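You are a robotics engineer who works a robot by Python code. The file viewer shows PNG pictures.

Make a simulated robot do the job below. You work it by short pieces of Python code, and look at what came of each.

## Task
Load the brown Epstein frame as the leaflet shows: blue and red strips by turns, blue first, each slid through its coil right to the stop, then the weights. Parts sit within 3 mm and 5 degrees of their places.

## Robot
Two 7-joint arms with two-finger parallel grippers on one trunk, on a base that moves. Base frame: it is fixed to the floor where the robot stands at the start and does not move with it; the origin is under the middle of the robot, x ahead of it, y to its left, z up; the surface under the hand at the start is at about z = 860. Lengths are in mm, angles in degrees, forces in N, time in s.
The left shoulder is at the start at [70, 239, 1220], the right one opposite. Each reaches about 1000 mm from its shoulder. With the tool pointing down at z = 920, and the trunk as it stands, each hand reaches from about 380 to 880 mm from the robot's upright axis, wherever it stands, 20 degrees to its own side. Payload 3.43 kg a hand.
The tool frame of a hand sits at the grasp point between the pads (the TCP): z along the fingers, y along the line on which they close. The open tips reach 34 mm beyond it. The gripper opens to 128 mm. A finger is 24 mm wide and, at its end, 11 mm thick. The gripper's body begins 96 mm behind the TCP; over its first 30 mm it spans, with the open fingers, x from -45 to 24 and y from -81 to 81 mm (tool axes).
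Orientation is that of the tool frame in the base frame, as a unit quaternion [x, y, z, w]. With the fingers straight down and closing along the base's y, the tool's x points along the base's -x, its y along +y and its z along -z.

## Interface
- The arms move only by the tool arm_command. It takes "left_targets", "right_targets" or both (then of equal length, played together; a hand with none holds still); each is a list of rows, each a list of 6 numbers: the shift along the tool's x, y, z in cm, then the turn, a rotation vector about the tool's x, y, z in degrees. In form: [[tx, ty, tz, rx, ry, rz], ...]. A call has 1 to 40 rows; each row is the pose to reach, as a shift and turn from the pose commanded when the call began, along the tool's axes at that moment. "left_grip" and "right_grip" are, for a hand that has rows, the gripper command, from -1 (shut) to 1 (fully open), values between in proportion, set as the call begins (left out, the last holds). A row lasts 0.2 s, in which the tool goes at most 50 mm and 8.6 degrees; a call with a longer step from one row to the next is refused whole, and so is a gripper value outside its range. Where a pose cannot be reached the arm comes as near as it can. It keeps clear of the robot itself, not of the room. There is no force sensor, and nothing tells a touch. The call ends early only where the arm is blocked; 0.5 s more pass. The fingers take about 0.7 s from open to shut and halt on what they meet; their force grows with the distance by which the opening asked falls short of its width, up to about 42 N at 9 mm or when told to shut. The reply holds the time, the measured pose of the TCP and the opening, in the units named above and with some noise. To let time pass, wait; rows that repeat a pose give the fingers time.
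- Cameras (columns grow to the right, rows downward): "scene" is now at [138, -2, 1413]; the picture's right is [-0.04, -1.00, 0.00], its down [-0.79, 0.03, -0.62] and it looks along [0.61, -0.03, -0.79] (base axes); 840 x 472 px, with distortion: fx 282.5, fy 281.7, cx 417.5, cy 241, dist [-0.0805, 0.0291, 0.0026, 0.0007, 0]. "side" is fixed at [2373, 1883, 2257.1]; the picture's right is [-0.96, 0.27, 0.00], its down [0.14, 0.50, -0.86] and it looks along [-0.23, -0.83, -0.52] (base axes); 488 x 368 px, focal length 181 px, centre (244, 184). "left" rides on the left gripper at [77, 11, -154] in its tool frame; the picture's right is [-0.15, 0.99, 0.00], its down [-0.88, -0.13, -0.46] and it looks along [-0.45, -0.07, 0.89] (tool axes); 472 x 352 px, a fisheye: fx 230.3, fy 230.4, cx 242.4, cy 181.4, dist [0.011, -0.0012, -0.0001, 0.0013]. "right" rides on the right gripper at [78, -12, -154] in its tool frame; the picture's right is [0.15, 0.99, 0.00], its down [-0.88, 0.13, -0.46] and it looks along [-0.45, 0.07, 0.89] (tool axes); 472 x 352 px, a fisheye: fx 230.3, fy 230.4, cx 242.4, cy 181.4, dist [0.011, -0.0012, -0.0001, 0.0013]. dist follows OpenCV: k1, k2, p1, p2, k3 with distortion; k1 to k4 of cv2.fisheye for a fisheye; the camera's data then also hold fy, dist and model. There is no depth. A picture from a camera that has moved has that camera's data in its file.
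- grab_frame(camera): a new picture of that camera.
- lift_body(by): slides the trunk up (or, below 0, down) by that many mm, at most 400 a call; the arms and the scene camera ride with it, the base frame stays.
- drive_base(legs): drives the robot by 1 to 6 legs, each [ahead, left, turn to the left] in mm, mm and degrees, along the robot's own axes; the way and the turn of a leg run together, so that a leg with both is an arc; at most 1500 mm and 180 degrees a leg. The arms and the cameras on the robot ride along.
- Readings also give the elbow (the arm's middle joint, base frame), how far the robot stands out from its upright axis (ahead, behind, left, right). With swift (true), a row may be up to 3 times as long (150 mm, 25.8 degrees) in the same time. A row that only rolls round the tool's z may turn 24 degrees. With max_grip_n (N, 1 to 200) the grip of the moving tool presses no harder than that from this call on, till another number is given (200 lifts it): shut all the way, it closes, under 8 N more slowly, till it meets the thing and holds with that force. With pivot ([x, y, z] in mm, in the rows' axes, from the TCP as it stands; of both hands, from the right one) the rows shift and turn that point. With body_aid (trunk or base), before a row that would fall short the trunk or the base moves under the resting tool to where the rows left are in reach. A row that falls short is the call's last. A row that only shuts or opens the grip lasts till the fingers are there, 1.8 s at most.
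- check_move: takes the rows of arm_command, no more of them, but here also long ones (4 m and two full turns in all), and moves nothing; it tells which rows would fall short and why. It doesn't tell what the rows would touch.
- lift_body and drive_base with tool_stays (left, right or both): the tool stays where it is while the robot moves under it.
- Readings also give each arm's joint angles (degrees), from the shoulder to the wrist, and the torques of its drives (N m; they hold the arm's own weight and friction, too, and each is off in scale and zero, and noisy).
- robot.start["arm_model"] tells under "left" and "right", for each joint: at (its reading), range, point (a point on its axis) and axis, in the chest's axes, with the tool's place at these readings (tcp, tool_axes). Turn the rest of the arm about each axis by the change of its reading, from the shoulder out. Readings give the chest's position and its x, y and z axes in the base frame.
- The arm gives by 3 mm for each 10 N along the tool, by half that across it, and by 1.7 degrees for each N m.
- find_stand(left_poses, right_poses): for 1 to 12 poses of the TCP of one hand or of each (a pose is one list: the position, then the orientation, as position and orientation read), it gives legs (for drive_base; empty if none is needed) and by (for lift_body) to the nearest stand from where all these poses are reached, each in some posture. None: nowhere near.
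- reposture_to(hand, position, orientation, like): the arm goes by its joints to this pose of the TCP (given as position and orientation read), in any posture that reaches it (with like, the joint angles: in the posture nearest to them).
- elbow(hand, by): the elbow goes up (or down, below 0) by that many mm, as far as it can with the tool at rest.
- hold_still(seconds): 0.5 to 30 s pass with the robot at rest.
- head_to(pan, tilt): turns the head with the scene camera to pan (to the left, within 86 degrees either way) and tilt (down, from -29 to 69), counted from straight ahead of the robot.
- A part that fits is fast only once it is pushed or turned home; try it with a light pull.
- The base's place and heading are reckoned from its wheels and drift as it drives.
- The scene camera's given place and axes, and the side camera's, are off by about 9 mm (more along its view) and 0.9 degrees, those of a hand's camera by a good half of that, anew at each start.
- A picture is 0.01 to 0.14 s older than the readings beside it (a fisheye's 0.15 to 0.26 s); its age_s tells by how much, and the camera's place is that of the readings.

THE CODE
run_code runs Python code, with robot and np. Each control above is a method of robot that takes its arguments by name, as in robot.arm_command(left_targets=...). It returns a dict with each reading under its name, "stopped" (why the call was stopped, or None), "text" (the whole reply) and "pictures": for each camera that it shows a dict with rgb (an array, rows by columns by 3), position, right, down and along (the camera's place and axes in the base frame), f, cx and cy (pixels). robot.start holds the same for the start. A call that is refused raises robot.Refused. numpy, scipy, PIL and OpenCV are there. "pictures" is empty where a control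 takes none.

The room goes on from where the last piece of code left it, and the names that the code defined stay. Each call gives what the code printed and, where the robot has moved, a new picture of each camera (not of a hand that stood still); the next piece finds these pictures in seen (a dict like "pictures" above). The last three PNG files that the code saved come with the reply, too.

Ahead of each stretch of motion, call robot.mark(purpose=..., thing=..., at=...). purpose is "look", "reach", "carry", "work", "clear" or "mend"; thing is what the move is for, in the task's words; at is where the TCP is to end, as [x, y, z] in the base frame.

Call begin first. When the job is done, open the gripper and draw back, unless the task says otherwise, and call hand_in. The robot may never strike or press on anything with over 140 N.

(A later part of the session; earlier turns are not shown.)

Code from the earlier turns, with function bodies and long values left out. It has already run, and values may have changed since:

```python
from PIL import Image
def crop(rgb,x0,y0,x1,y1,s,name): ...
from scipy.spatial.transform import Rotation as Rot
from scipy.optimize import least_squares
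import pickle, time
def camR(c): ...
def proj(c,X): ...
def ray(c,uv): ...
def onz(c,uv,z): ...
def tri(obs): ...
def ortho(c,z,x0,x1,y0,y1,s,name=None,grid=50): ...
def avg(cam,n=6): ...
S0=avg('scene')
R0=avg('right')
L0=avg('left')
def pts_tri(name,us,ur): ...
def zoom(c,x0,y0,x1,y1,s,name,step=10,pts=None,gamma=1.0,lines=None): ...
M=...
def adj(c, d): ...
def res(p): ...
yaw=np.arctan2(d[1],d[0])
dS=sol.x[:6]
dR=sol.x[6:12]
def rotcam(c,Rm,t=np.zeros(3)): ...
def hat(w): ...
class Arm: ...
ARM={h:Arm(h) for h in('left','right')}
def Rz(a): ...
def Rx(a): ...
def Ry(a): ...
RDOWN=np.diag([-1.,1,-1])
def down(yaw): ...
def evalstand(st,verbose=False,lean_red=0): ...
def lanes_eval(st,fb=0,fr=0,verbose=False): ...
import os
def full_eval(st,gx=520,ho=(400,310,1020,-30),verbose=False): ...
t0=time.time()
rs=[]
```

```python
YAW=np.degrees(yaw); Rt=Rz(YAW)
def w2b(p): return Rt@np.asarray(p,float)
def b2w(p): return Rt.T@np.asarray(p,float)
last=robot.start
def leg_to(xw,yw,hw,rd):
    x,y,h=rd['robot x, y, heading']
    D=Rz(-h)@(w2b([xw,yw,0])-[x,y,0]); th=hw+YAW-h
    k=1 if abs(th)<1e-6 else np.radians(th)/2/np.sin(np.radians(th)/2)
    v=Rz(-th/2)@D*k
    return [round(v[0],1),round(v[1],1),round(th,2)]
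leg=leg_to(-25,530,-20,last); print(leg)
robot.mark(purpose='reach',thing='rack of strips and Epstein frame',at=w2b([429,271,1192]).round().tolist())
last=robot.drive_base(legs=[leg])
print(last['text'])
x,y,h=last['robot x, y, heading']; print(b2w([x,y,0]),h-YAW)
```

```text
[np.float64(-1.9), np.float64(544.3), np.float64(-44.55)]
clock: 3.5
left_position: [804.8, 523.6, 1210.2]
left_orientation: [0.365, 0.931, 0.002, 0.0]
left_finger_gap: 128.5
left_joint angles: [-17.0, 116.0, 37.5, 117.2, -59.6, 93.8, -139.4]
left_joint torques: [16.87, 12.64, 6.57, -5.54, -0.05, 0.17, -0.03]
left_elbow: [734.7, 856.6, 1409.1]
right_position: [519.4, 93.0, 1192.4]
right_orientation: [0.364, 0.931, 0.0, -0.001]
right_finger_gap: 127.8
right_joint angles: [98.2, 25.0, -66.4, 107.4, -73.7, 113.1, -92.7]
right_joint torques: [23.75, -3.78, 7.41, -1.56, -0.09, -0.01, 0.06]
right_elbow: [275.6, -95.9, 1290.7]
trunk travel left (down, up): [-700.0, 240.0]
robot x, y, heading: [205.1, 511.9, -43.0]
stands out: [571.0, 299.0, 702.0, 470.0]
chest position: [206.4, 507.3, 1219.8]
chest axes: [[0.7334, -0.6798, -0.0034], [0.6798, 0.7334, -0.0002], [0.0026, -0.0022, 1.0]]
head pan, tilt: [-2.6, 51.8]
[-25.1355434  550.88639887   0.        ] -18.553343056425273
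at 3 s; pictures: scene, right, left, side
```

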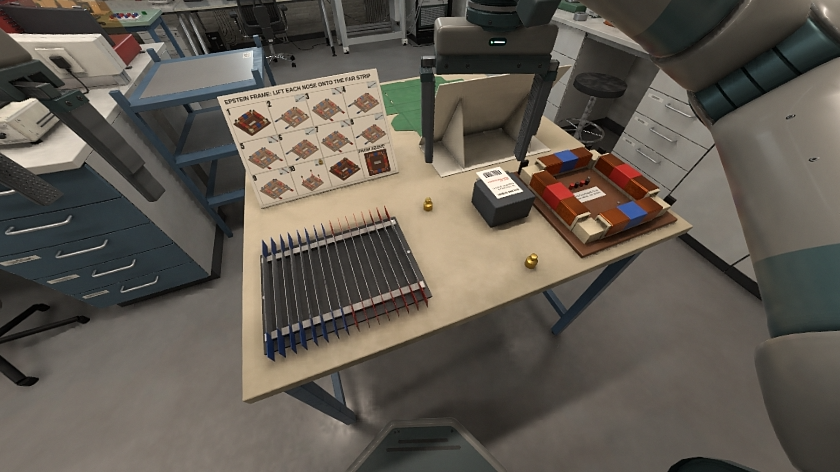

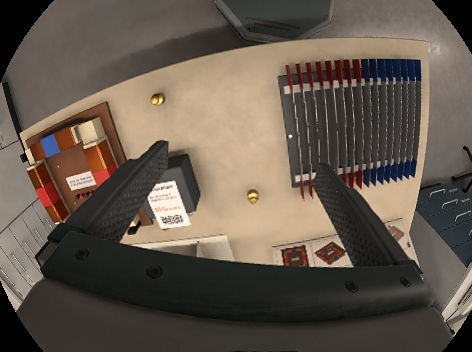

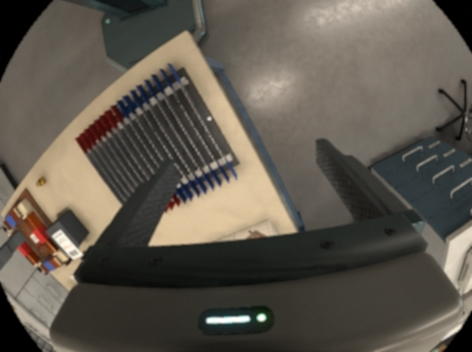

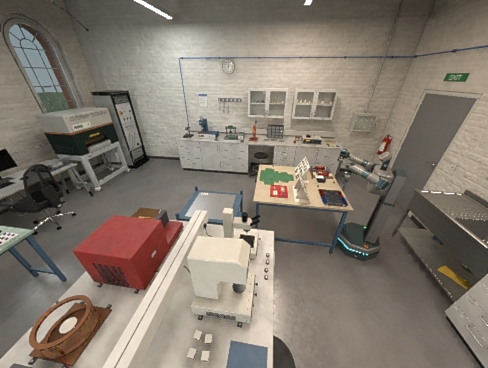

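```python
def avg(cam,n=4):
    fr=[robot.grab_frame(camera=cam) for _ in range(n)]
    ps=[f['pictures'][cam] for f in fr]
    c=dict(ps[-1]); c['rgb']=np.clip(np.mean([p['rgb'].astype(float) for p in ps],0),0,255).round().astype(np.uint8)
    for k in ('position','right','down','along'): c[k]=np.mean([p[k] for p in ps],0)
    c['allpos']=np.array([p['position'] for p in ps]); c['allal']=np.array([p['along'] for p in ps]); c['cam']=cam
    return c
S1=avg('scene',6); R1=avg('right',6); L1=avg('left',6)
print(R1['allpos'],R1['allal'],S1['allpos'])
zoom(S1,215,60,405,215,7,'a.png',step=0)
zoom(S0,320,48,455,175,9,'b.png',step=0)
zoom(R1,265,40,440,215,6,'c.png')
```

```text
[[ 454.4  138.  1345.4]
 [ 454.4  138.  1345.4]
 [ 454.4  138.  1345.4]
 [ 454.4  138.  1345.4]
 [ 454.4  138.  1345.4]
 [ 454.4  138.  1345.4]] [[ 0.3751 -0.2571 -0.8906]
 [ 0.3751 -0.2571 -0.8906]
 [ 0.3751 -0.2571 -0.8906]
 [ 0.3751 -0.2571 -0.8906]
 [ 0.3751 -0.2571 -0.8906]
 [ 0.3751 -0.2571 -0.8906]] [[ 301.2  413.2 1413. ]
 [ 301.2  413.2 1413. ]
 [ 301.2  413.2 1413. ]
 [ 301.2  413.2 1413. ]
 [ 301.2  413.2 1413. ]
 [ 301.2  413.2 1413. ]]
at 3 s; pictures: a.png, b.png, c.png
```

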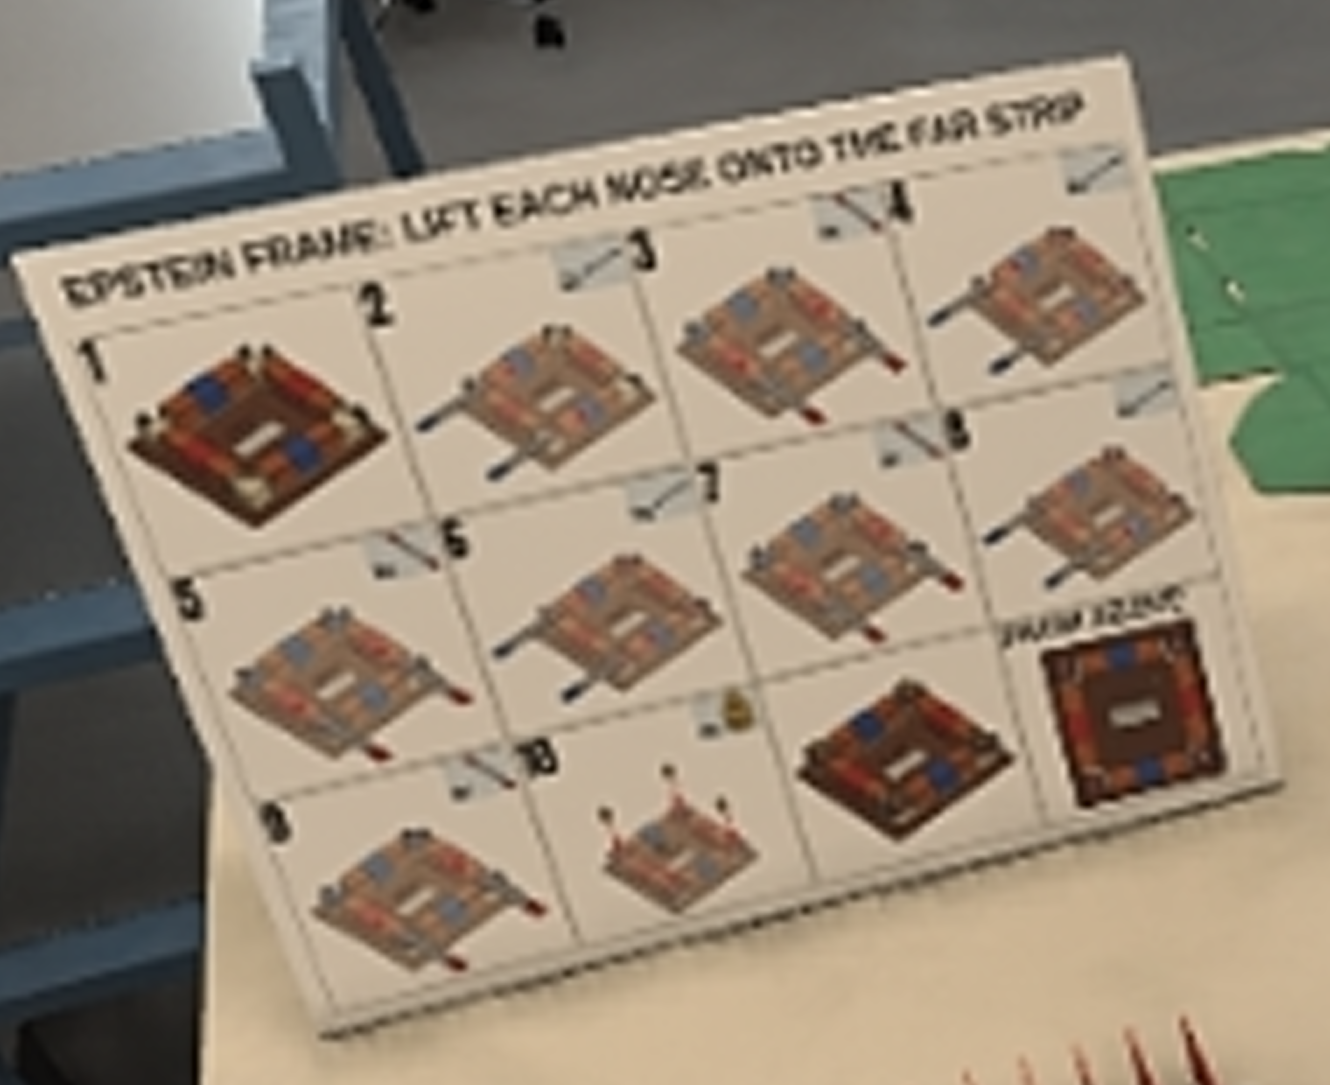

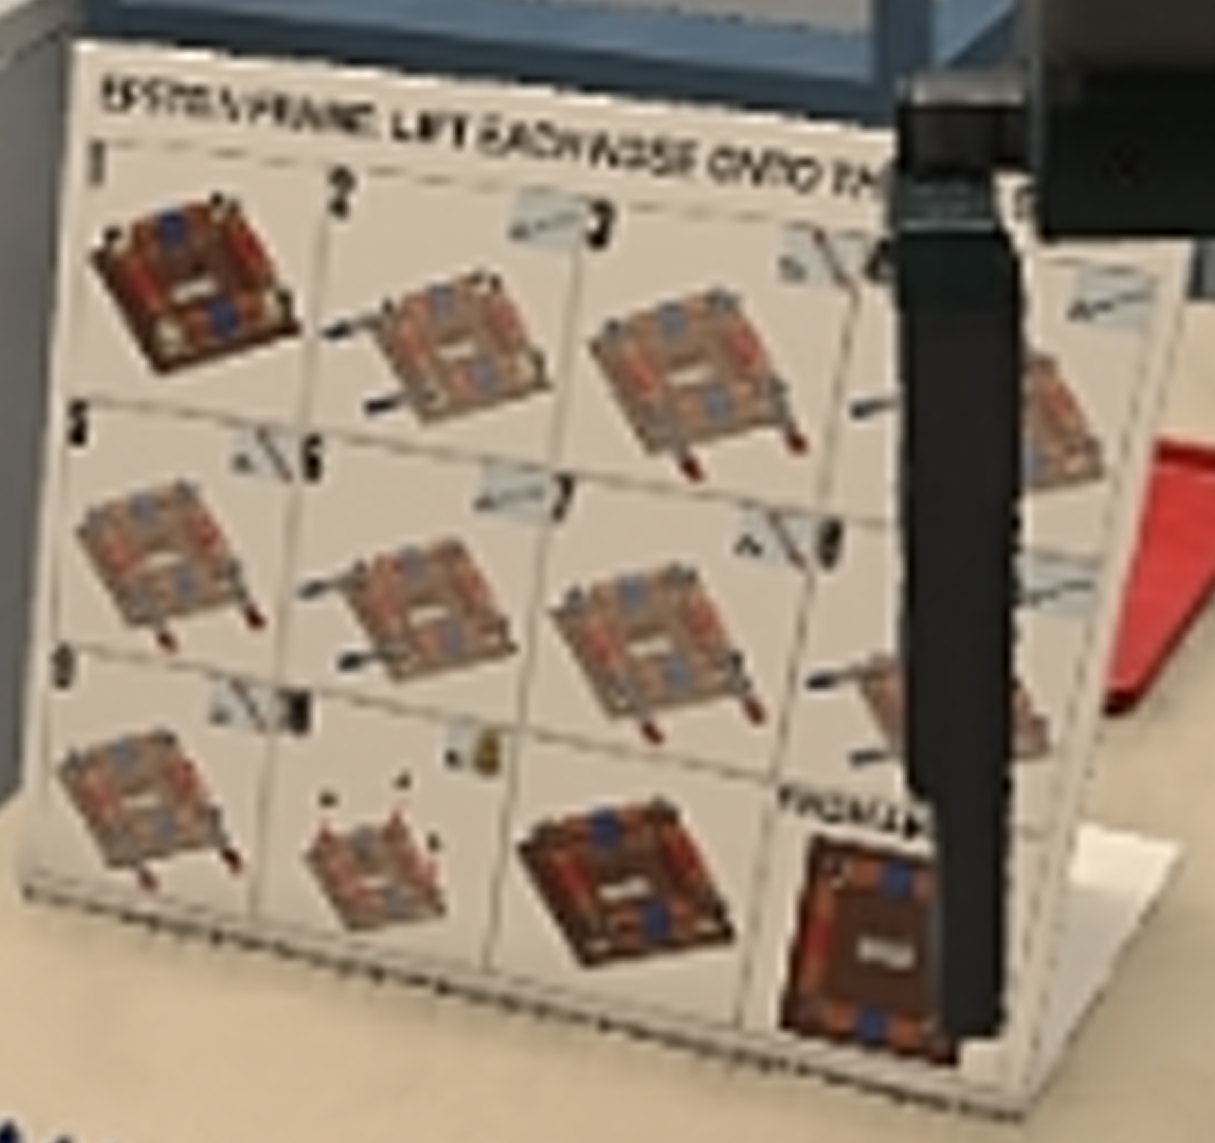

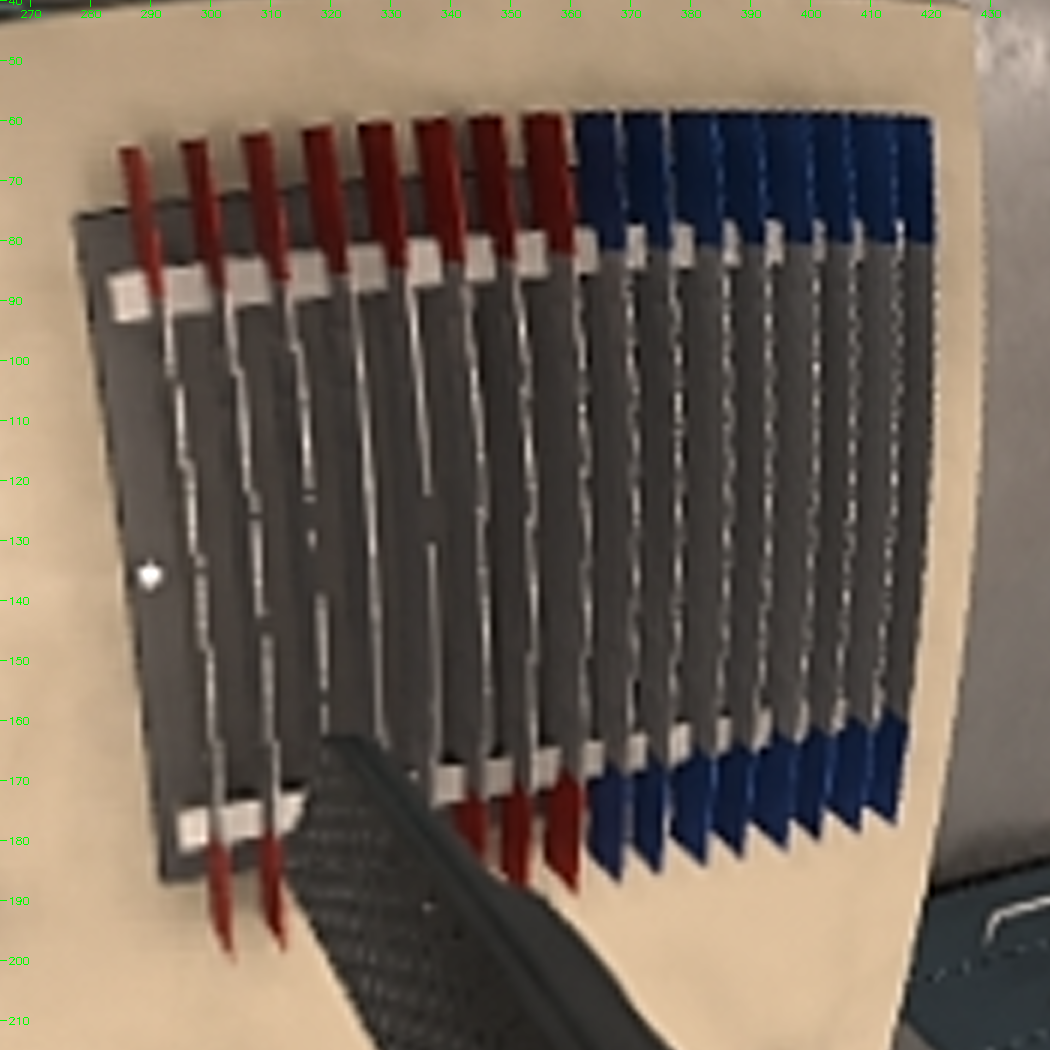

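```python
zoom(S1,510,135,700,265,7,'a.png')
zoom(S1,235,195,445,410,5,'b.png')
zoom(R1,10,85,210,240,6,'c.png')
```

```text
at 3 s; pictures: a.png, b.png, c.png
```

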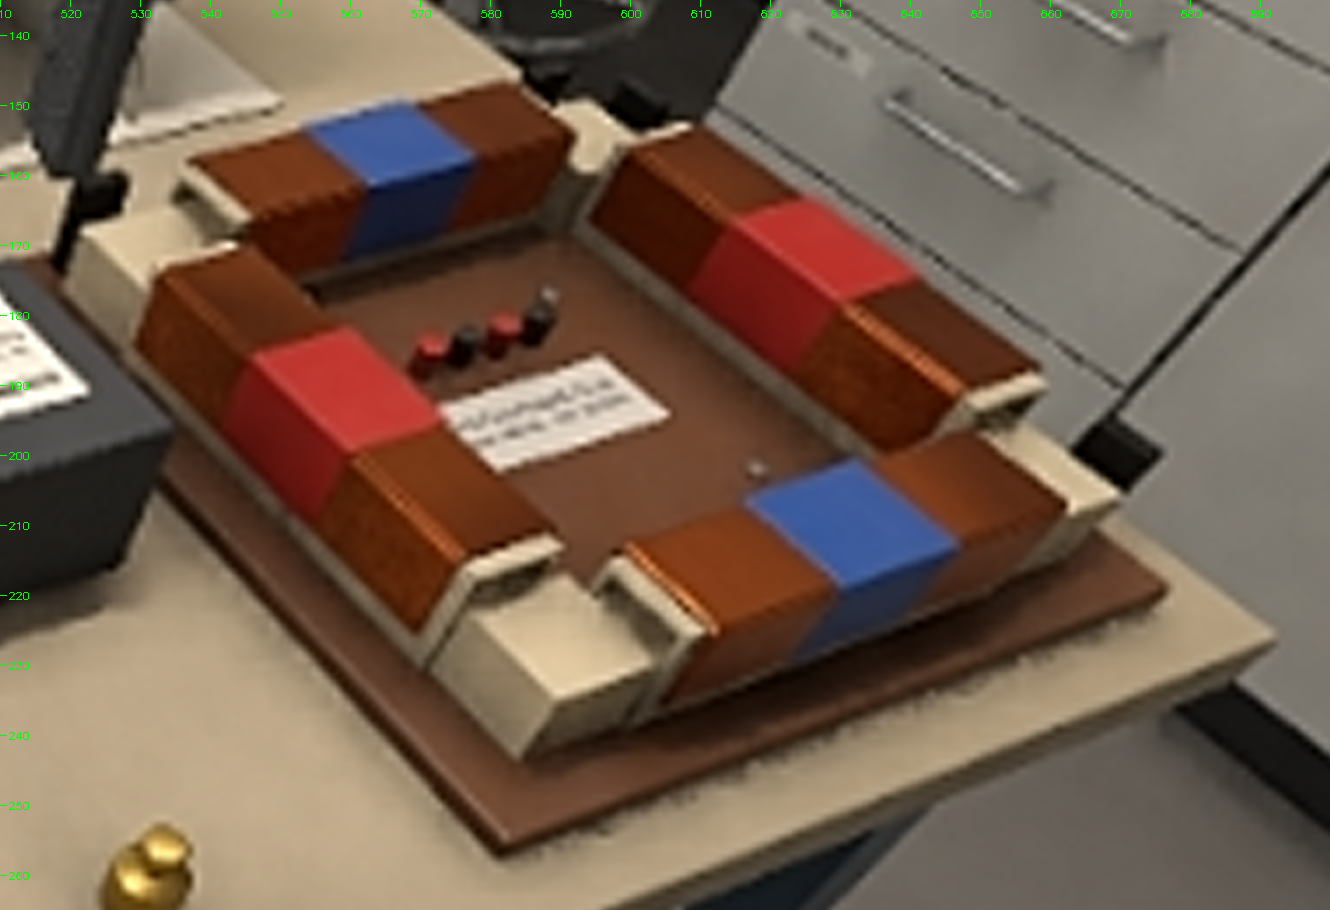

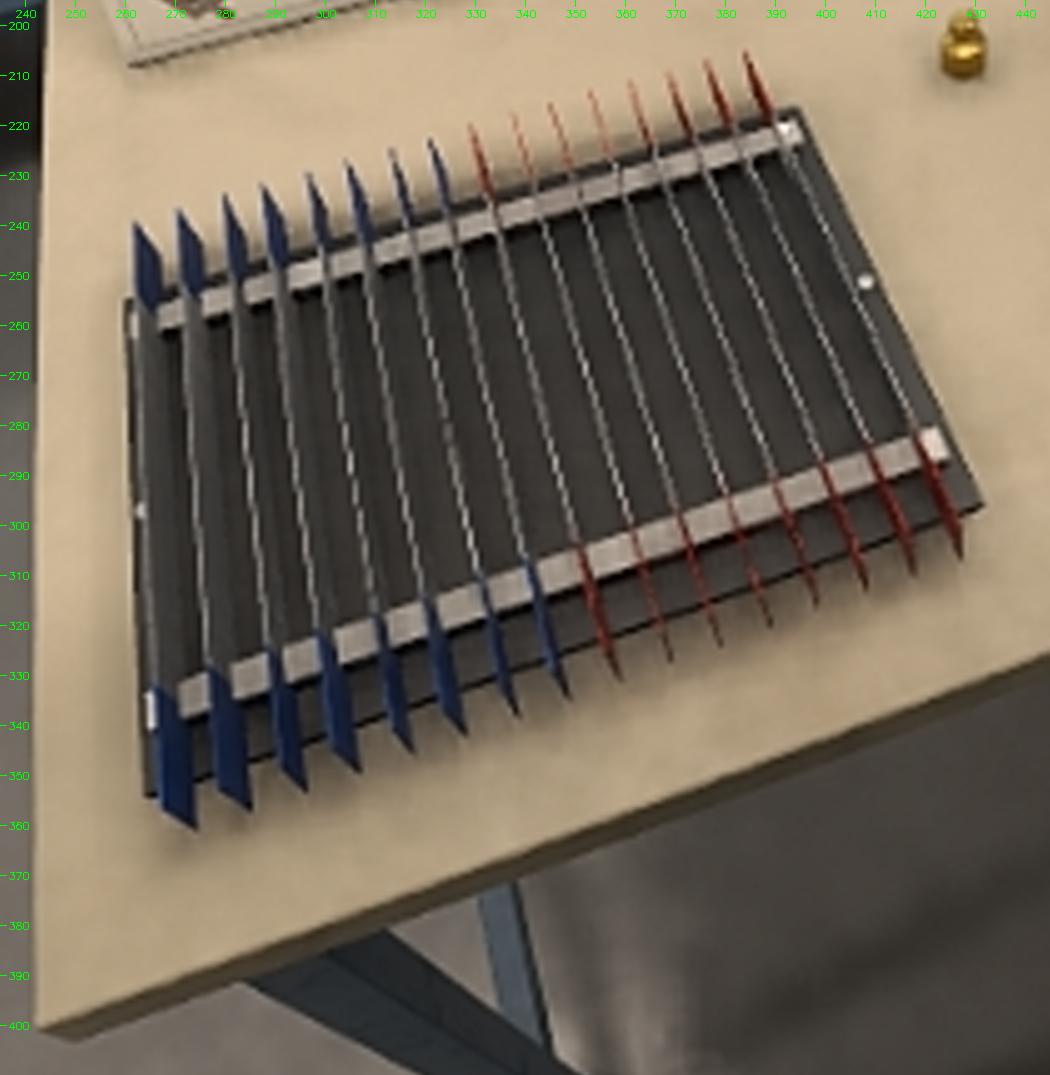

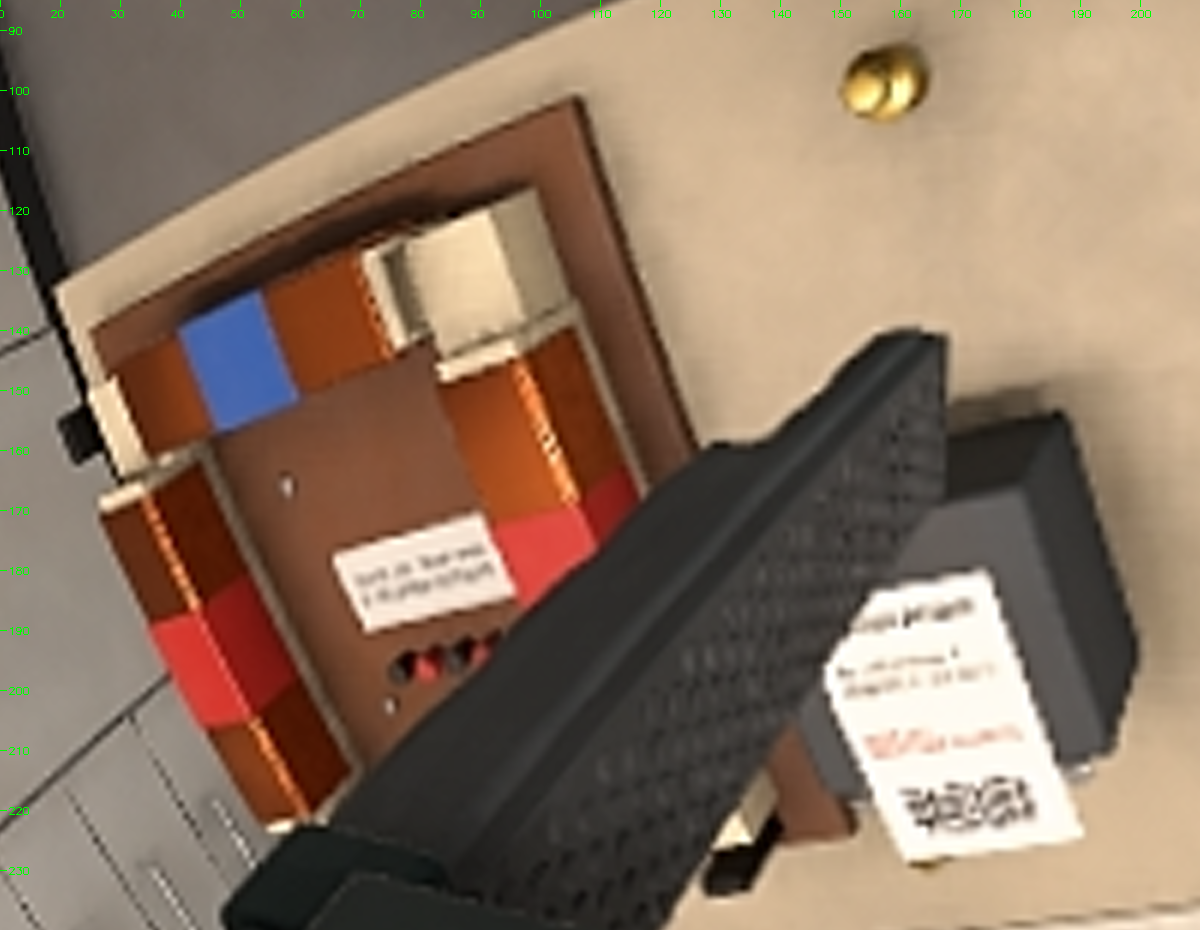

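```python
zoom(S1,410,150,560,280,7,'a.png')
zoom(L1,0,20,250,280,4,'b.png')
zoom(L0,140,135,330,260,6,'c.png')
```

```text
at 3 s; pictures: a.png, b.png, c.png
```

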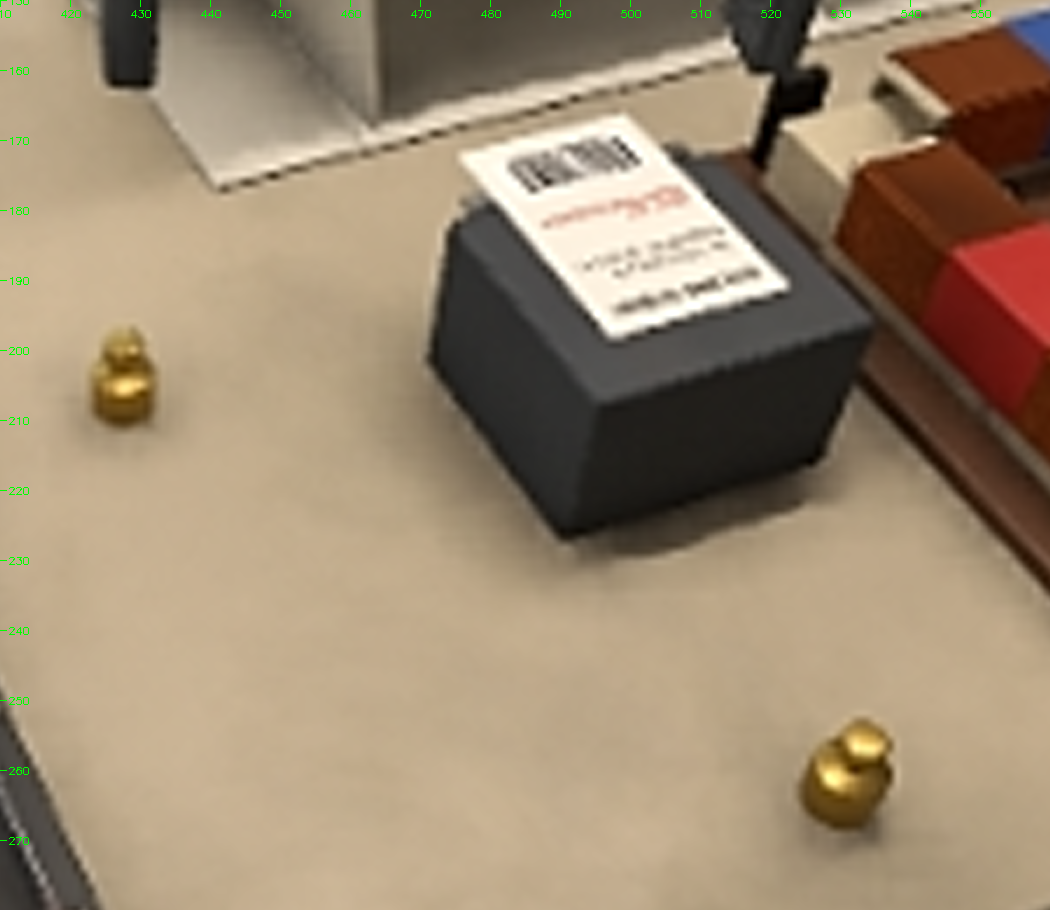

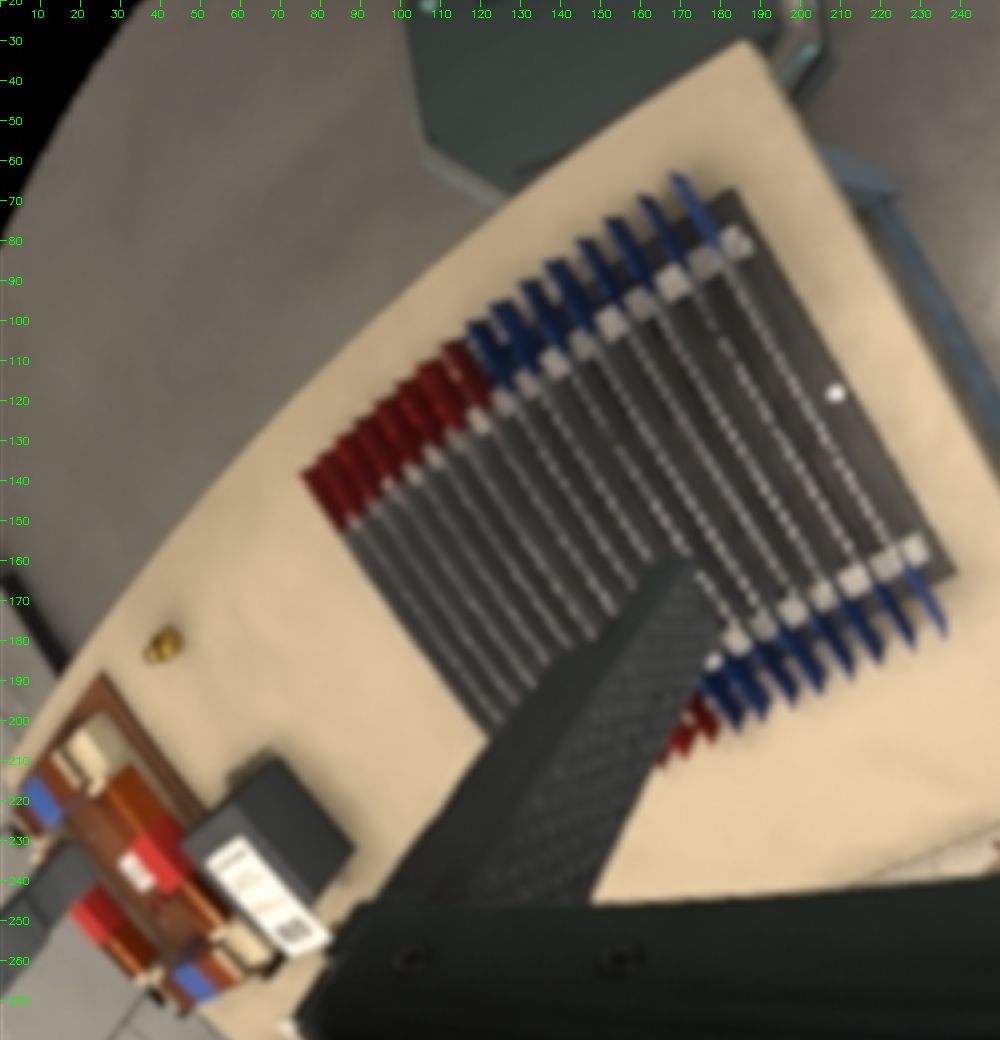

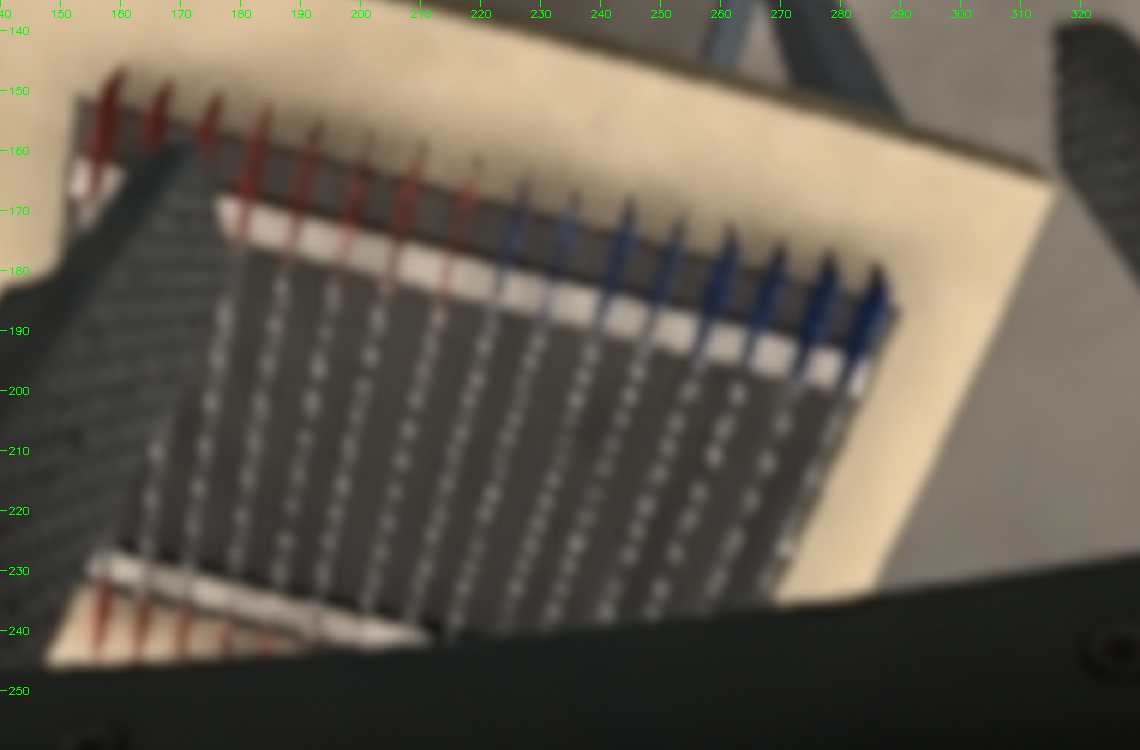

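```python
MOUNT={'left':(np.array([77,11,-154.]),None),'right':(np.array([78,-12,-154.]),None)}
def tool_of(rd,h): return np.array(rd[h+'_position'],float),Rot.from_quat(rd[h+'_orientation']).as_matrix()
for h,cs,rds in (('right',(R0,R1),(robot.start,last)),('left',(L0,L1),(robot.start,last))):
    for c,rd in zip(cs,rds):
        p,R=tool_of(rd,h); print(h,(R.T@(c['position']-p)).round(2),(R.T@camR(c)).T.round(4).tolist())
p,R=tool_of(last,'right'); tips=np.array([[sx*12,sy*64,34] for sx in(1,-1) for sy in(-1,1)])
u=proj(R1,p+tips@R.T); print(u)
a=zoom(R1,130,125,190,200,10,None,pts=u); b=zoom(R1,295,140,355,215,10,None,pts=u)
Image.fromarray(np.hstack([a,b])).save('a.png')
p,R=tool_of(last,'left'); u=proj(L1,p+tips@R.T); print(u)
a=zoom(L1,140,140,200,215,10,None,pts=u); b=zoom(L1,295,125,355,200,10,None,pts=u)
Image.fromarray(np.hstack([a,b])).save('b.png')
```

```text
right [  78.92  -11.21 -153.86] [[0.1469, 0.9892, 0.0006], [-0.8787, 0.1308, -0.4592], [-0.4543, 0.0669, 0.8884]]
right [  78.57  -11.13 -152.85] [[0.144, 0.9896, -0.0005], [-0.8805, 0.1279, -0.4565], [-0.4517, 0.0661, 0.8897]]
left [  75.68   10.94 -153.42] [[-0.1464, 0.9892, -0.0018], [-0.881, -0.1312, -0.4546], [-0.45, -0.065, 0.8907]]
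left [  79.38   14.35 -153.23] [[-0.1448, 0.9894, 0.0038], [-0.8804, -0.1271, -0.4569], [-0.4516, -0.0695, 0.8895]]
[[171.31733786 143.03398856]
 [313.92614524 162.50987961]
 [170.79568082 167.92370908]
 [307.15974661 185.6938553 ]]
[[168.78952894 163.53537909]
 [310.6951293  144.09584005]
 [175.62400375 186.51047029]
 [311.34668614 168.92260768]]
at 3 s; pictures: a.png, b.png
```

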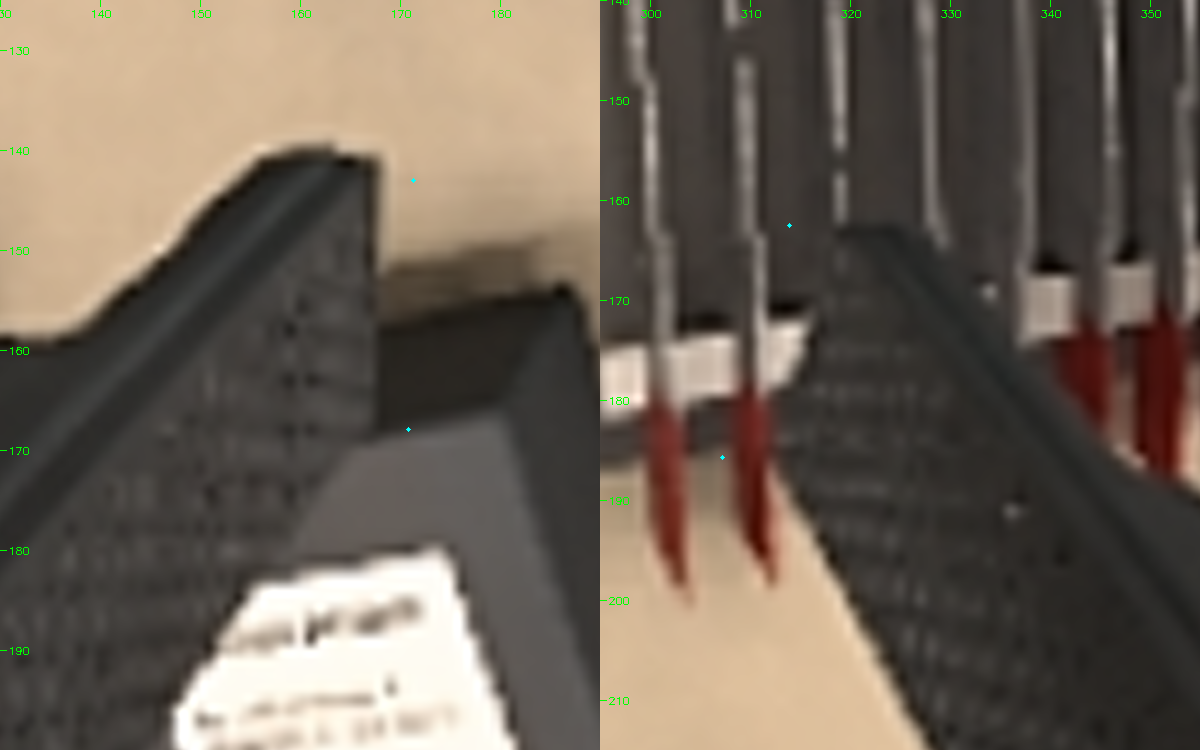

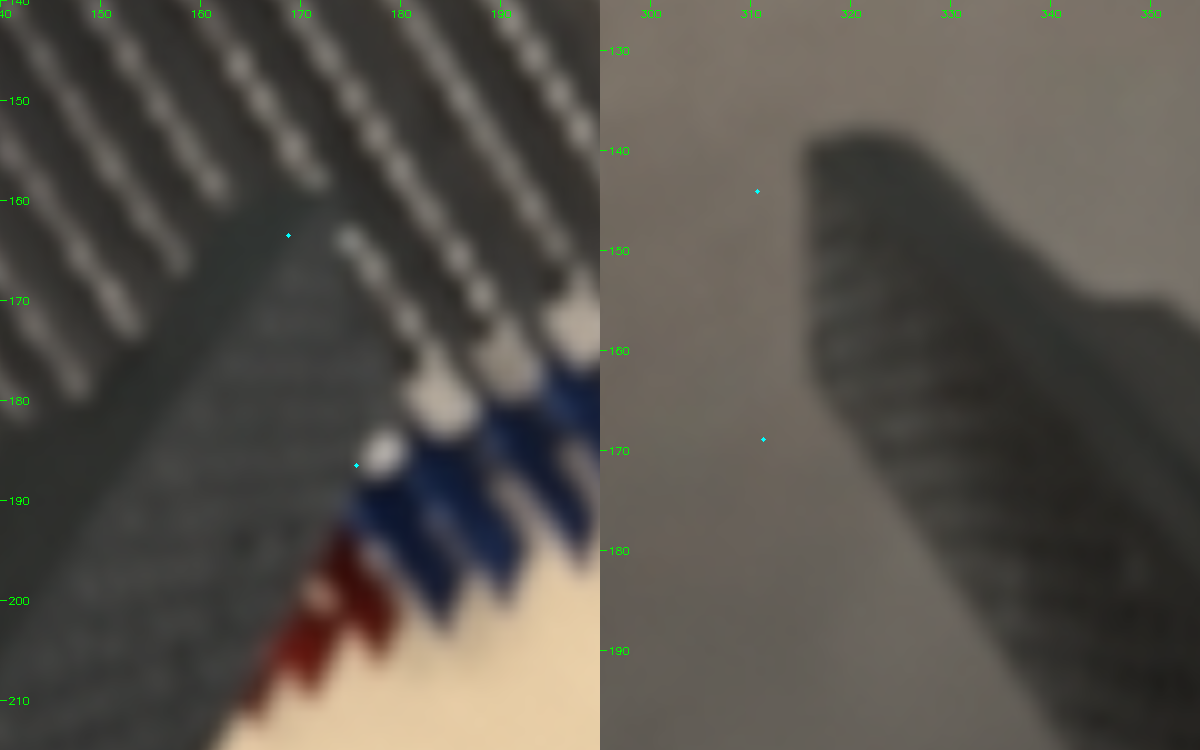

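```python
def nomR(r,d,a):
    R=np.array([r,d,a],float).T; u,_,vt=np.linalg.svd(R); return u@vt
NOM={'right':(np.array([78.3,-11.6,-153.7]),nomR([0.146,0.9893,0],[-0.8803,0.130,-0.456],[-0.451,0.0665,0.890])),
     'left':(np.array([77.3,11.4,-153.7]),nomR([-0.146,0.9893,0],[-0.8807,-0.130,-0.4555],[-0.4506,-0.0665,0.8902]))}
def toW(c): return rotcam(c,Rt)
V={}   # name -> dict(c=camera in W, cam, stand, obs)
def addview(n,c,cam,stand,obs): V[n]=dict(c=toW(c),cam=cam,stand=stand,obs=obs)
addview('S0',S0,'scene',0,{**{k:v[0] for k,v in M.items() if k not in('w1','lf2')},'rkS':(361.7,233.5),'plNR':(700.2,430),'bkNR':(693,402),'w1k':(438.6,310)})
addview('R0',R0,'right',0,{k:v[1] for k,v in M.items() if k not in('w1','lf2')})
addview('S1',S1,'scene',1,{'plNL':(582.1,255.3),'plNR':(676.8,218.8),'bkNL':(589.3,234.5),'bkFL':(520.5,168.3),'bkNR':(669.8,205.3),'scFR':(588.3,177),'scNR':(618,201.8),
 'bb1':(562.5,162.5),'bb2':(578.2,157.8),'bb3':(554.2,152.8),'bb4':(568.5,149),'pl2':(581.3,202.3),'pl3':(605.5,194),'pl4':(595.5,185.6),
 'lb1':(497.7,198.2),'lb2':(522.7,190.7),'lb3':(499.3,166),'lb4':(475.5,171.7),'pt1':(495.2,207.7),'pt2':(534.5,196.2),'pb1':(491,227.3),'pb2':(527,216.3),'pt3':(474,182),
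 'rk1':(431.7,296),'rk2':(394.7,216.3),'rk3':(263.8,354),'rk4':(259.8,254.8),'rkS':(408.1,251.3),'s0f':(384,204.8),'s0nb':(427.3,307.3),'s15f':(261.6,239),'s15nb':(274.3,361.2),'tab':(242.5,400.7),'tabR':(692.3,225.5),'w2k':(427.6,199.3),'w1k':(533.7,256.2),
 'nb1':(630,218.7),'nb2':(647,213),'nb3':(616.3,206.3),'nb4':(632.3,200.5)})
addview('R1',R1,'right',1,{'plNL':(105.3,101),'plNR':(24.8,140),'plFL':(151.5,224.3),'bkNL':(91.5,119.8),'scNR':(57.8,165.6),'scFR':(74.9,202.4),'pl2':(90.2,170.3),'pl3':(65.3,177.2),'pl4':(71,190.3),
 'lb1':(174.3,179.7),'lb3':(161,228.3),'lb4':(190.5,224),'pt1':(180.3,166.3),'pt3':(194.8,210.5),'pb1':(187,153.3),'rk1':(277.3,75.7),'rk2':(291.7,187),'rkS':(289.9,135.7),'s0f':(303.8,200.3),'s0nb':(284.8,64.7),'s0n':(289.2,64.3),'tabR':(18.8,132.3),'w1k':(154,100),
 'nb1':(53.3,133.2),'nb2':(40,139),'nb3':(59.7,151.3),'nb4':(46,157.3),'s15n':(420.2,59.5),'s15f':(414,177.5)})
addview('L1',L1,'left',1,{'tab':(186.3,29.3),'rk3':(183.3,66.7),'rk4':(239.7,163),'s15f':(237,179.7),'plNL':(25.7,187.7),'lb1':(60.3,229),'lb4':(83,254.7),'lb2':(51.3,235.5),'lb3':(73,259.3),'s0n':(75,138.3),'s15n':(167.5,63.3)})
addview('L0',L0,'left',0,{'tab':(315.7,166),'rk1':(152.8,151),'s0nb':(160.5,145.3),'s15nb':(286,178.3),'plNL':(43.3,112),'lb1':(64.3,191),'lb2':(45.2,186),'lb4':(69.5,223.5),'pt1':(70,185.5),'pb1':(82.5,174.5)})
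TIPS={'right':[((12,-63.9,34),(167.9,140.8)),((12,63.9,34),(318.6,162.5)),((-12,-63.9,34),(167.5,166.7)),((-12,63.9,34),(311.7,185.5))],
      'left':[((12,-64.2,34),(172.8,158.5)),((12,64.2,34),(315.4,139.3)),((-12,64.2,34),(316.0,163.5))]}
SAME=[['scNL','scFL','scFR','scNR'],['plNL','plFL','plNR','pl1','pl2','pl3','pl4'],['bkNL','bkFL','bkNR'],['bb1','bb2','bb3','bb4','nb1','nb2','nb3','nb4'],['rk1','rk2','rk3','rk4'],['s0n','s0f','s15f','s15n'],['s0nb','s15nb'],['tab','tabR','pb1','pb2'],['pt1','pt2','pt3','pt4'],['w1k','w2k']]
def toolcam(h,d):
    c=dict(R1 if h=='right' else L1); c['position']=NOM[h][0]; c['right'],c['down'],c['along']=NOM[h][1].T; return adj(c,d)
def standcam(c,s):
    # s: dx,dy,dtheta(deg) about W point (300,200)
    Rm=Rz(s[2]); o=dict(c); c0=np.array([300,200,0.])
    o['position']=Rm@(c['position']-c0)+c0+[s[0],s[1],0]
    for k in('right','down','along'): o[k]=Rm@c[k]
    return o
CAL={'scene':dS.copy(),'right':dR.copy(),'left':np.zeros(6),'st0':np.zeros(3)}; PT={}
def vcam(n,cal=None):
    cal=cal or CAL; v=V[n]; c=adj(v['c'],cal[v['cam']])
    return standcam(c,cal['st0']) if v['stand']==0 else c
def bundle(show=True,ztab=(860,6)):
    ns=sorted({k for v in V.values() for k in v['obs']}); ns=[k for k in ns if sum(k in v['obs'] for v in V.values())>=2]
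    I={k:i for i,k in enumerate(ns)}
    X0=np.array([PT[k] if k in PT else tri([(vcam(n),v['obs'][k]) for n,v in V.items() if k in v['obs']])[0] for k in ns])
    dat={n:([I[k] for k in v['obs'] if k in I],np.array([v['obs'][k] for k in v['obs'] if k in I])) for n,v in V.items()}
    def un(p): return {'scene':p[:6],'right':p[6:12],'left':p[12:18],'st0':p[18:21]},p[21:].reshape(-1,3)
    def res(p):
        cal,X=un(p); r=[]
        for n in V: r.append(((proj(vcam(n,cal),X[dat[n][0]])-dat[n][1])/(0.7 if V[n]['cam']=='left' else 0.45)).ravel())
        for h in TIPS: r.append(((proj(toolcam(h,cal[h]),np.array([t[0] for t in TIPS[h]]))-np.array([t[1] for t in TIPS[h]]))/0.8).ravel())
        r+=[cal['scene']/[6,6,9,.7,.7,.7],cal['right']/[3.5,3.5,6,.4,.4,.4],cal['left']/[3.5,3.5,6,.4,.4,.4],cal['st0']/[15,15,1.5]]
        for g in SAME:
            z=X[[I[n] for n in g if n in I],2]
            if len(z)>1: r.append((z-z.mean())/0.3)
        r.append([(X[I['tab'],2]-ztab[0])/ztab[1]])
        return np.concatenate(r)
    sol=least_squares(res,np.r_[CAL['scene'],CAL['right'],CAL['left'],CAL['st0'],X0.ravel()],loss='soft_l1')
    cal,X=un(sol.x); CAL.update({k:v.copy() for k,v in cal.items()}); PT.update({k:X[I[k]] for k in ns})
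    if show:
        print({k:v.round(2).tolist() for k,v in CAL.items()},sol.cost)
        for n in V:
            e=proj(vcam(n),X[dat[n][0]])-dat[n][1]; print(n,'rms',np.sqrt((e**2).mean()).round(2),[(ns[i],x.round(1).tolist()) for i,x in zip(dat[n][0],e) if np.abs(x).max()>1.2])
        for h in TIPS: print(h,(proj(toolcam(h,cal[h]),np.array([t[0] for t in TIPS[h]]))-np.array([t[1] for t in TIPS[h]])).round(1).tolist())
        print({k:PT[k].round(1).tolist() for k in ns})
bundle()
```

```text
{'scene': [-5.63, -4.21, 9.26, 1.02, -1.25, -0.03], 'right': [-1.42, -1.04, 12.41, -0.13, 0.32, -0.05], 'left': [-0.67, 2.22, -0.58, -0.1, -0.39, -0.25], 'st0': [4.49, 4.33, 0.71]} 78.16883804607463
S0 rms 0.54 [('s0n', [-0.2, 2.9]), ('tab', [-1.9, -2.0])]
R0 rms 0.3 []
S1 rms 0.51 [('bb3', [-1.4, 0.2]), ('pl2', [-3.3, 1.1])]
R1 rms 0.22 []
L1 rms 0.53 [('tab', [-0.7, 1.4])]
L0 rms 0.57 [('plNL', [-1.2, -0.7])]
right [[0.2, -0.2], [0.1, -0.6], [0.0, 0.4], [-0.4, 0.8]]
left [[0.2, -0.2], [-0.1, -0.3], [-0.1, 0.4]]
{'bb1': [622.7, -133.0, 916.6], 'bb2': [623.3, -191.9, 916.6], 'bb3': [670.2, -133.8, 916.6], 'bb4': [669.6, -192.3, 916.6], 'bkFL': [660.7, -18.3, 895.2], 'bkNL': [375.5, -25.6, 895.2], 'bkNR': [381.5, -311.6, 895.2], 'lb1': [538.5, 143.1, 929.6], 'lb2': [540.6, 66.3, 930.0], 'lb3': [654.3, 69.4, 930.0], 'lb4': [652.4, 145.2, 930.5], 'nb1': [371.4, -138.0, 916.6], 'nb2': [371.0, -195.4, 916.6], 'nb3': [417.9, -139.0, 916.6], 'nb4': [420.1, -197.9, 916.6], 'pb1': [512.3, 161.8, 854.8], 'pb2': [514.3, 46.1, 854.7], 'pl1': [539.6, -111.9, 862.5], 'pl2': [499.6, -112.8, 862.6], 'pl3': [501.6, -218.1, 862.5], 'pl4': [543.5, -218.7, 862.5], 'plFL': [685.5, 8.6, 862.5], 'plNL': [347.6, 3.4, 862.4], 'plNR': [354.3, -337.6, 862.4], 'pt1': [513.6, 163.1, 925.7], 'pt2': [516.7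, 46.3, 925.6], 'pt3': [620.3, 165.2, 925.7], 'pt4': [621.6, 46.9, 925.6], 'rk1': [379.4, 381.4, 858.7], 'rk2': [637.7, 385.6, 858.7], 'rk3': [374.7, 736.5, 858.7], 'rk4': [632.8, 741.1, 858.7], 'rkS': [509.1, 391.3, 862.7], 's0f': [659.0, 406.8, 890.1], 's0n': [359.8, 402.2, 890.1], 's0nb': [358.4, 400.4, 860.1], 's15f': [653.3, 723.3, 890.1], 's15n': [352.9, 718.0, 890.1], 's15nb': [353.8, 716.7, 860.1], 'scFL': [580.9, -103.7, 864.4], 'scFR': [582.7, -224.6, 864.4], 'scNL': [459.5, -105.9, 864.4], 'scNR': [461.8, -227.4, 864.4], 'tab': [303.1, 778.3, 854.6], 'tabR': [323.7, -364.1, 854.7], 'w1k': [377.2, 132.3, 887.1], 'w2k': [639.1, 290.3, 887.1]}
at 3 s; pictures: none, as the robot has not moved
```

```python
from scipy.spatial.transform import Slerp
def cam_tool(c,h):
    # tool pose (W) implied by the hand camera's given place
    cw=toW(c); R=camR(cw)@NOM[h][1].T; return cw['position']-R@NOM[h][0],R
def rd_tool(rd,h):
    p,R=tool_of(rd,h); return b2w(p),Rt.T@R
CMD={h:cam_tool(c,h) for h,c in(('right',R1),('left',L1))}
def ang(Ra,Rb): return np.degrees(np.linalg.norm(Rot.from_matrix(Ra.T@Rb).as_rotvec()))
def dense(p0,R0_,wps,rad):
    # polyline through poses with rounded corners; wps: (p,R,[speed mm/row,[blend]])
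    P=[np.array(p0,float)]+[np.array(w[0],float) for w in wps]; Rs=[R0_]+[w[1] for w in wps]
    sp=[w[2] if len(w)>2 and w[2] else 45 for w in wps]
    T=[max(np.linalg.norm(P[i+1]-P[i])/sp[i],ang(Rs[i],Rs[i+1])/(7.8*min(1,sp[i]/30)),1e-3) for i in range(len(wps))]
    tk=np.r_[0,np.cumsum(T)]
    return np.array(P),Rot.from_matrix(np.array(Rs)),tk
def plan(h,wps,smooth=1.6,start=None):
    p0,R0_=start or CMD[h]
    P,Rs,tk=dense(p0,R0_,wps,0)
    sl=Slerp(tk,Rs)
    n=int(np.ceil(tk[-1]+smooth-1e-6)); tot=tk[-1]+smooth
    out=[]
    for i in range(1,n+1):
        t=tot*i/n; ts=np.clip(np.linspace(t-smooth,t,21),0,tk[-1])   # moving average: eases ends, rounds corners
        p=np.array([np.interp(ts,tk,P[:,k]).mean() for k in range(3)])
        out.append((p,sl(ts).mean().as_matrix()))
    out[-1]=(P[-1],Rs[-1].as_matrix())
    return out
def rows_of(h,poses,start=None):
    p0,R0_=start or CMD[h]
    return [np.r_[R0_.T@(p-p0)/10,np.degrees(Rot.from_matrix(R0_.T@R).as_rotvec())].round(4).tolist() for p,R in poses]
LOG=[]
def err_of(h,rd=None):
    rd=rd or last; s=''
    p,R=rd_tool(rd,h); s+=f"{h} cmd {CMD[h][0].round(1)} rd-cmd {(p-CMD[h][0]).round(1)} {np.degrees(Rot.from_matrix(R@CMD[h][1].T).as_rotvec()).round(2)}"
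    if h in rd['pictures']:
        p,R=cam_tool(rd['pictures'][h],h); s+=f" cam-cmd {(p-CMD[h][0]).round(1)} {np.degrees(Rot.from_matrix(R@CMD[h][1].T).as_rotvec()).round(2)}"
    return s+f" gap {rd[h+'_finger_gap']} q {np.round(rd[h+'_joint angles']).astype(int).tolist()} chest z {rd['chest position'][2]}"
def gcmd(gap): return float(np.clip(gap/64.-1,-1,1))
def go(right=None,left=None,rg=None,lg=None,quiet=False,**kw):
    global last
    pl={h:list(v) for h,v in(('right',right),('left',left)) if v is not None}
    n=max(len(v) for v in pl.values())
    a={}
    for h,v in pl.items():
        v+= [v[-1]]*(n-len(v)); a[h+'_targets']=rows_of(h,v)
    if rg is not None: a['right_grip']=gcmd(rg)
    if lg is not None: a['left_grip']=gcmd(lg)
    last=robot.arm_command(**a,**kw)
    for h,v in pl.items(): CMD[h]=v[-1]
    LOG.append((dict(CMD),{k:v for k,v in last.items() if k!='pictures'}))
    if last['stopped']: print('STOPPED',last['stopped'],last['text'])
    if not quiet:
        for h in pl: print(err_of(h))
    if last['stopped']: raise RuntimeError('stopped')
    return last
def mark(purpose,thing,p): robot.mark(purpose=purpose,thing=thing,at=w2b(p).round(1).tolist())
def chk(h,poses,start=None):
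    r=robot.check_move(**{h+'_targets':rows_of(h,poses,start)}); print(r['text'])
print(CMD)
pl=plan('right',[((560,105,1030),down(1))])
chk('right',pl)
mark('reach','label printer in the way of the far blue coil',(560,105,1030))
go(right=pl)
print(last['pictures'].keys()); print(last['text'])
```

```text
{'right': (array([ 434.31087406,  300.0427356 , 1191.59307284]), array([[-9.48980906e-01,  3.15330768e-01, -1.32137680e-03],
       [ 3.15330659e-01,  9.48981817e-01,  2.95962521e-04],
       [ 1.34728865e-03, -1.35807836e-04, -9.99999083e-01]])), 'left': (array([ 514.91016629,  812.62707711, 1209.86733654]), array([[-9.49419387e-01,  3.14010449e-01, -5.14748599e-04],
       [ 3.14010534e-01,  9.49419494e-01, -9.26113853e-05],
       [ 4.59631412e-04, -2.49563527e-04, -9.99999863e-01]]))}
every row is in reach
right cmd [ 560.  105. 1030.] rd-cmd [-1.8  0.1  4. ] [-0.03  0.11 -0.21] gap 127.8 q [93, 35, -87, 82, -88, 95, -152] chest z 1217.5
dict_keys([])
clock: 6.2
left_position: [805.7, 525.4, 1208.4]
left_orientation: [0.364, 0.931, 0.001, -0.001]
left_finger_gap: 128.5
left_joint angles: [-16.9, 115.9, 37.5, 117.0, -59.5, 94.0, -139.6]
left_joint torques: [16.36, 13.31, 6.61, -4.93, 0.09, 0.05, 0.0]
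left_elbow: [733.9, 857.9, 1407.5]
right_position: [551.7, -135.3, 1034.0]
right_orientation: [0.205, 0.979, 0.0, -0.001]
right_finger_gap: 127.8
right_joint angles: [93.2, 35.2, -86.9, 82.1, -88.2, 95.3, -152.1]
right_joint torques: [26.82, -2.53, 9.01, 0.45, 0.04, 0.13, 0.05]
right_elbow: [211.2, -125.5, 1241.9]
right joints allow a turn about the tool's z of: [320.0, -20.0]
trunk travel left (down, up): [-700.0, 240.0]
robot x, y, heading: [205.2, 512.0, -43.0]
stands out: [750.0, 299.0, 703.0, 534.0]
chest position: [205.3, 506.8, 1217.5]
chest axes: [[0.7336, -0.6796, -0.0037], [0.6796, 0.7336, -0.0008], [0.0032, -0.0019, 1.0]]
head pan, tilt: [-2.6, 51.8]
at 6 s; pictures: scene, right, side
```

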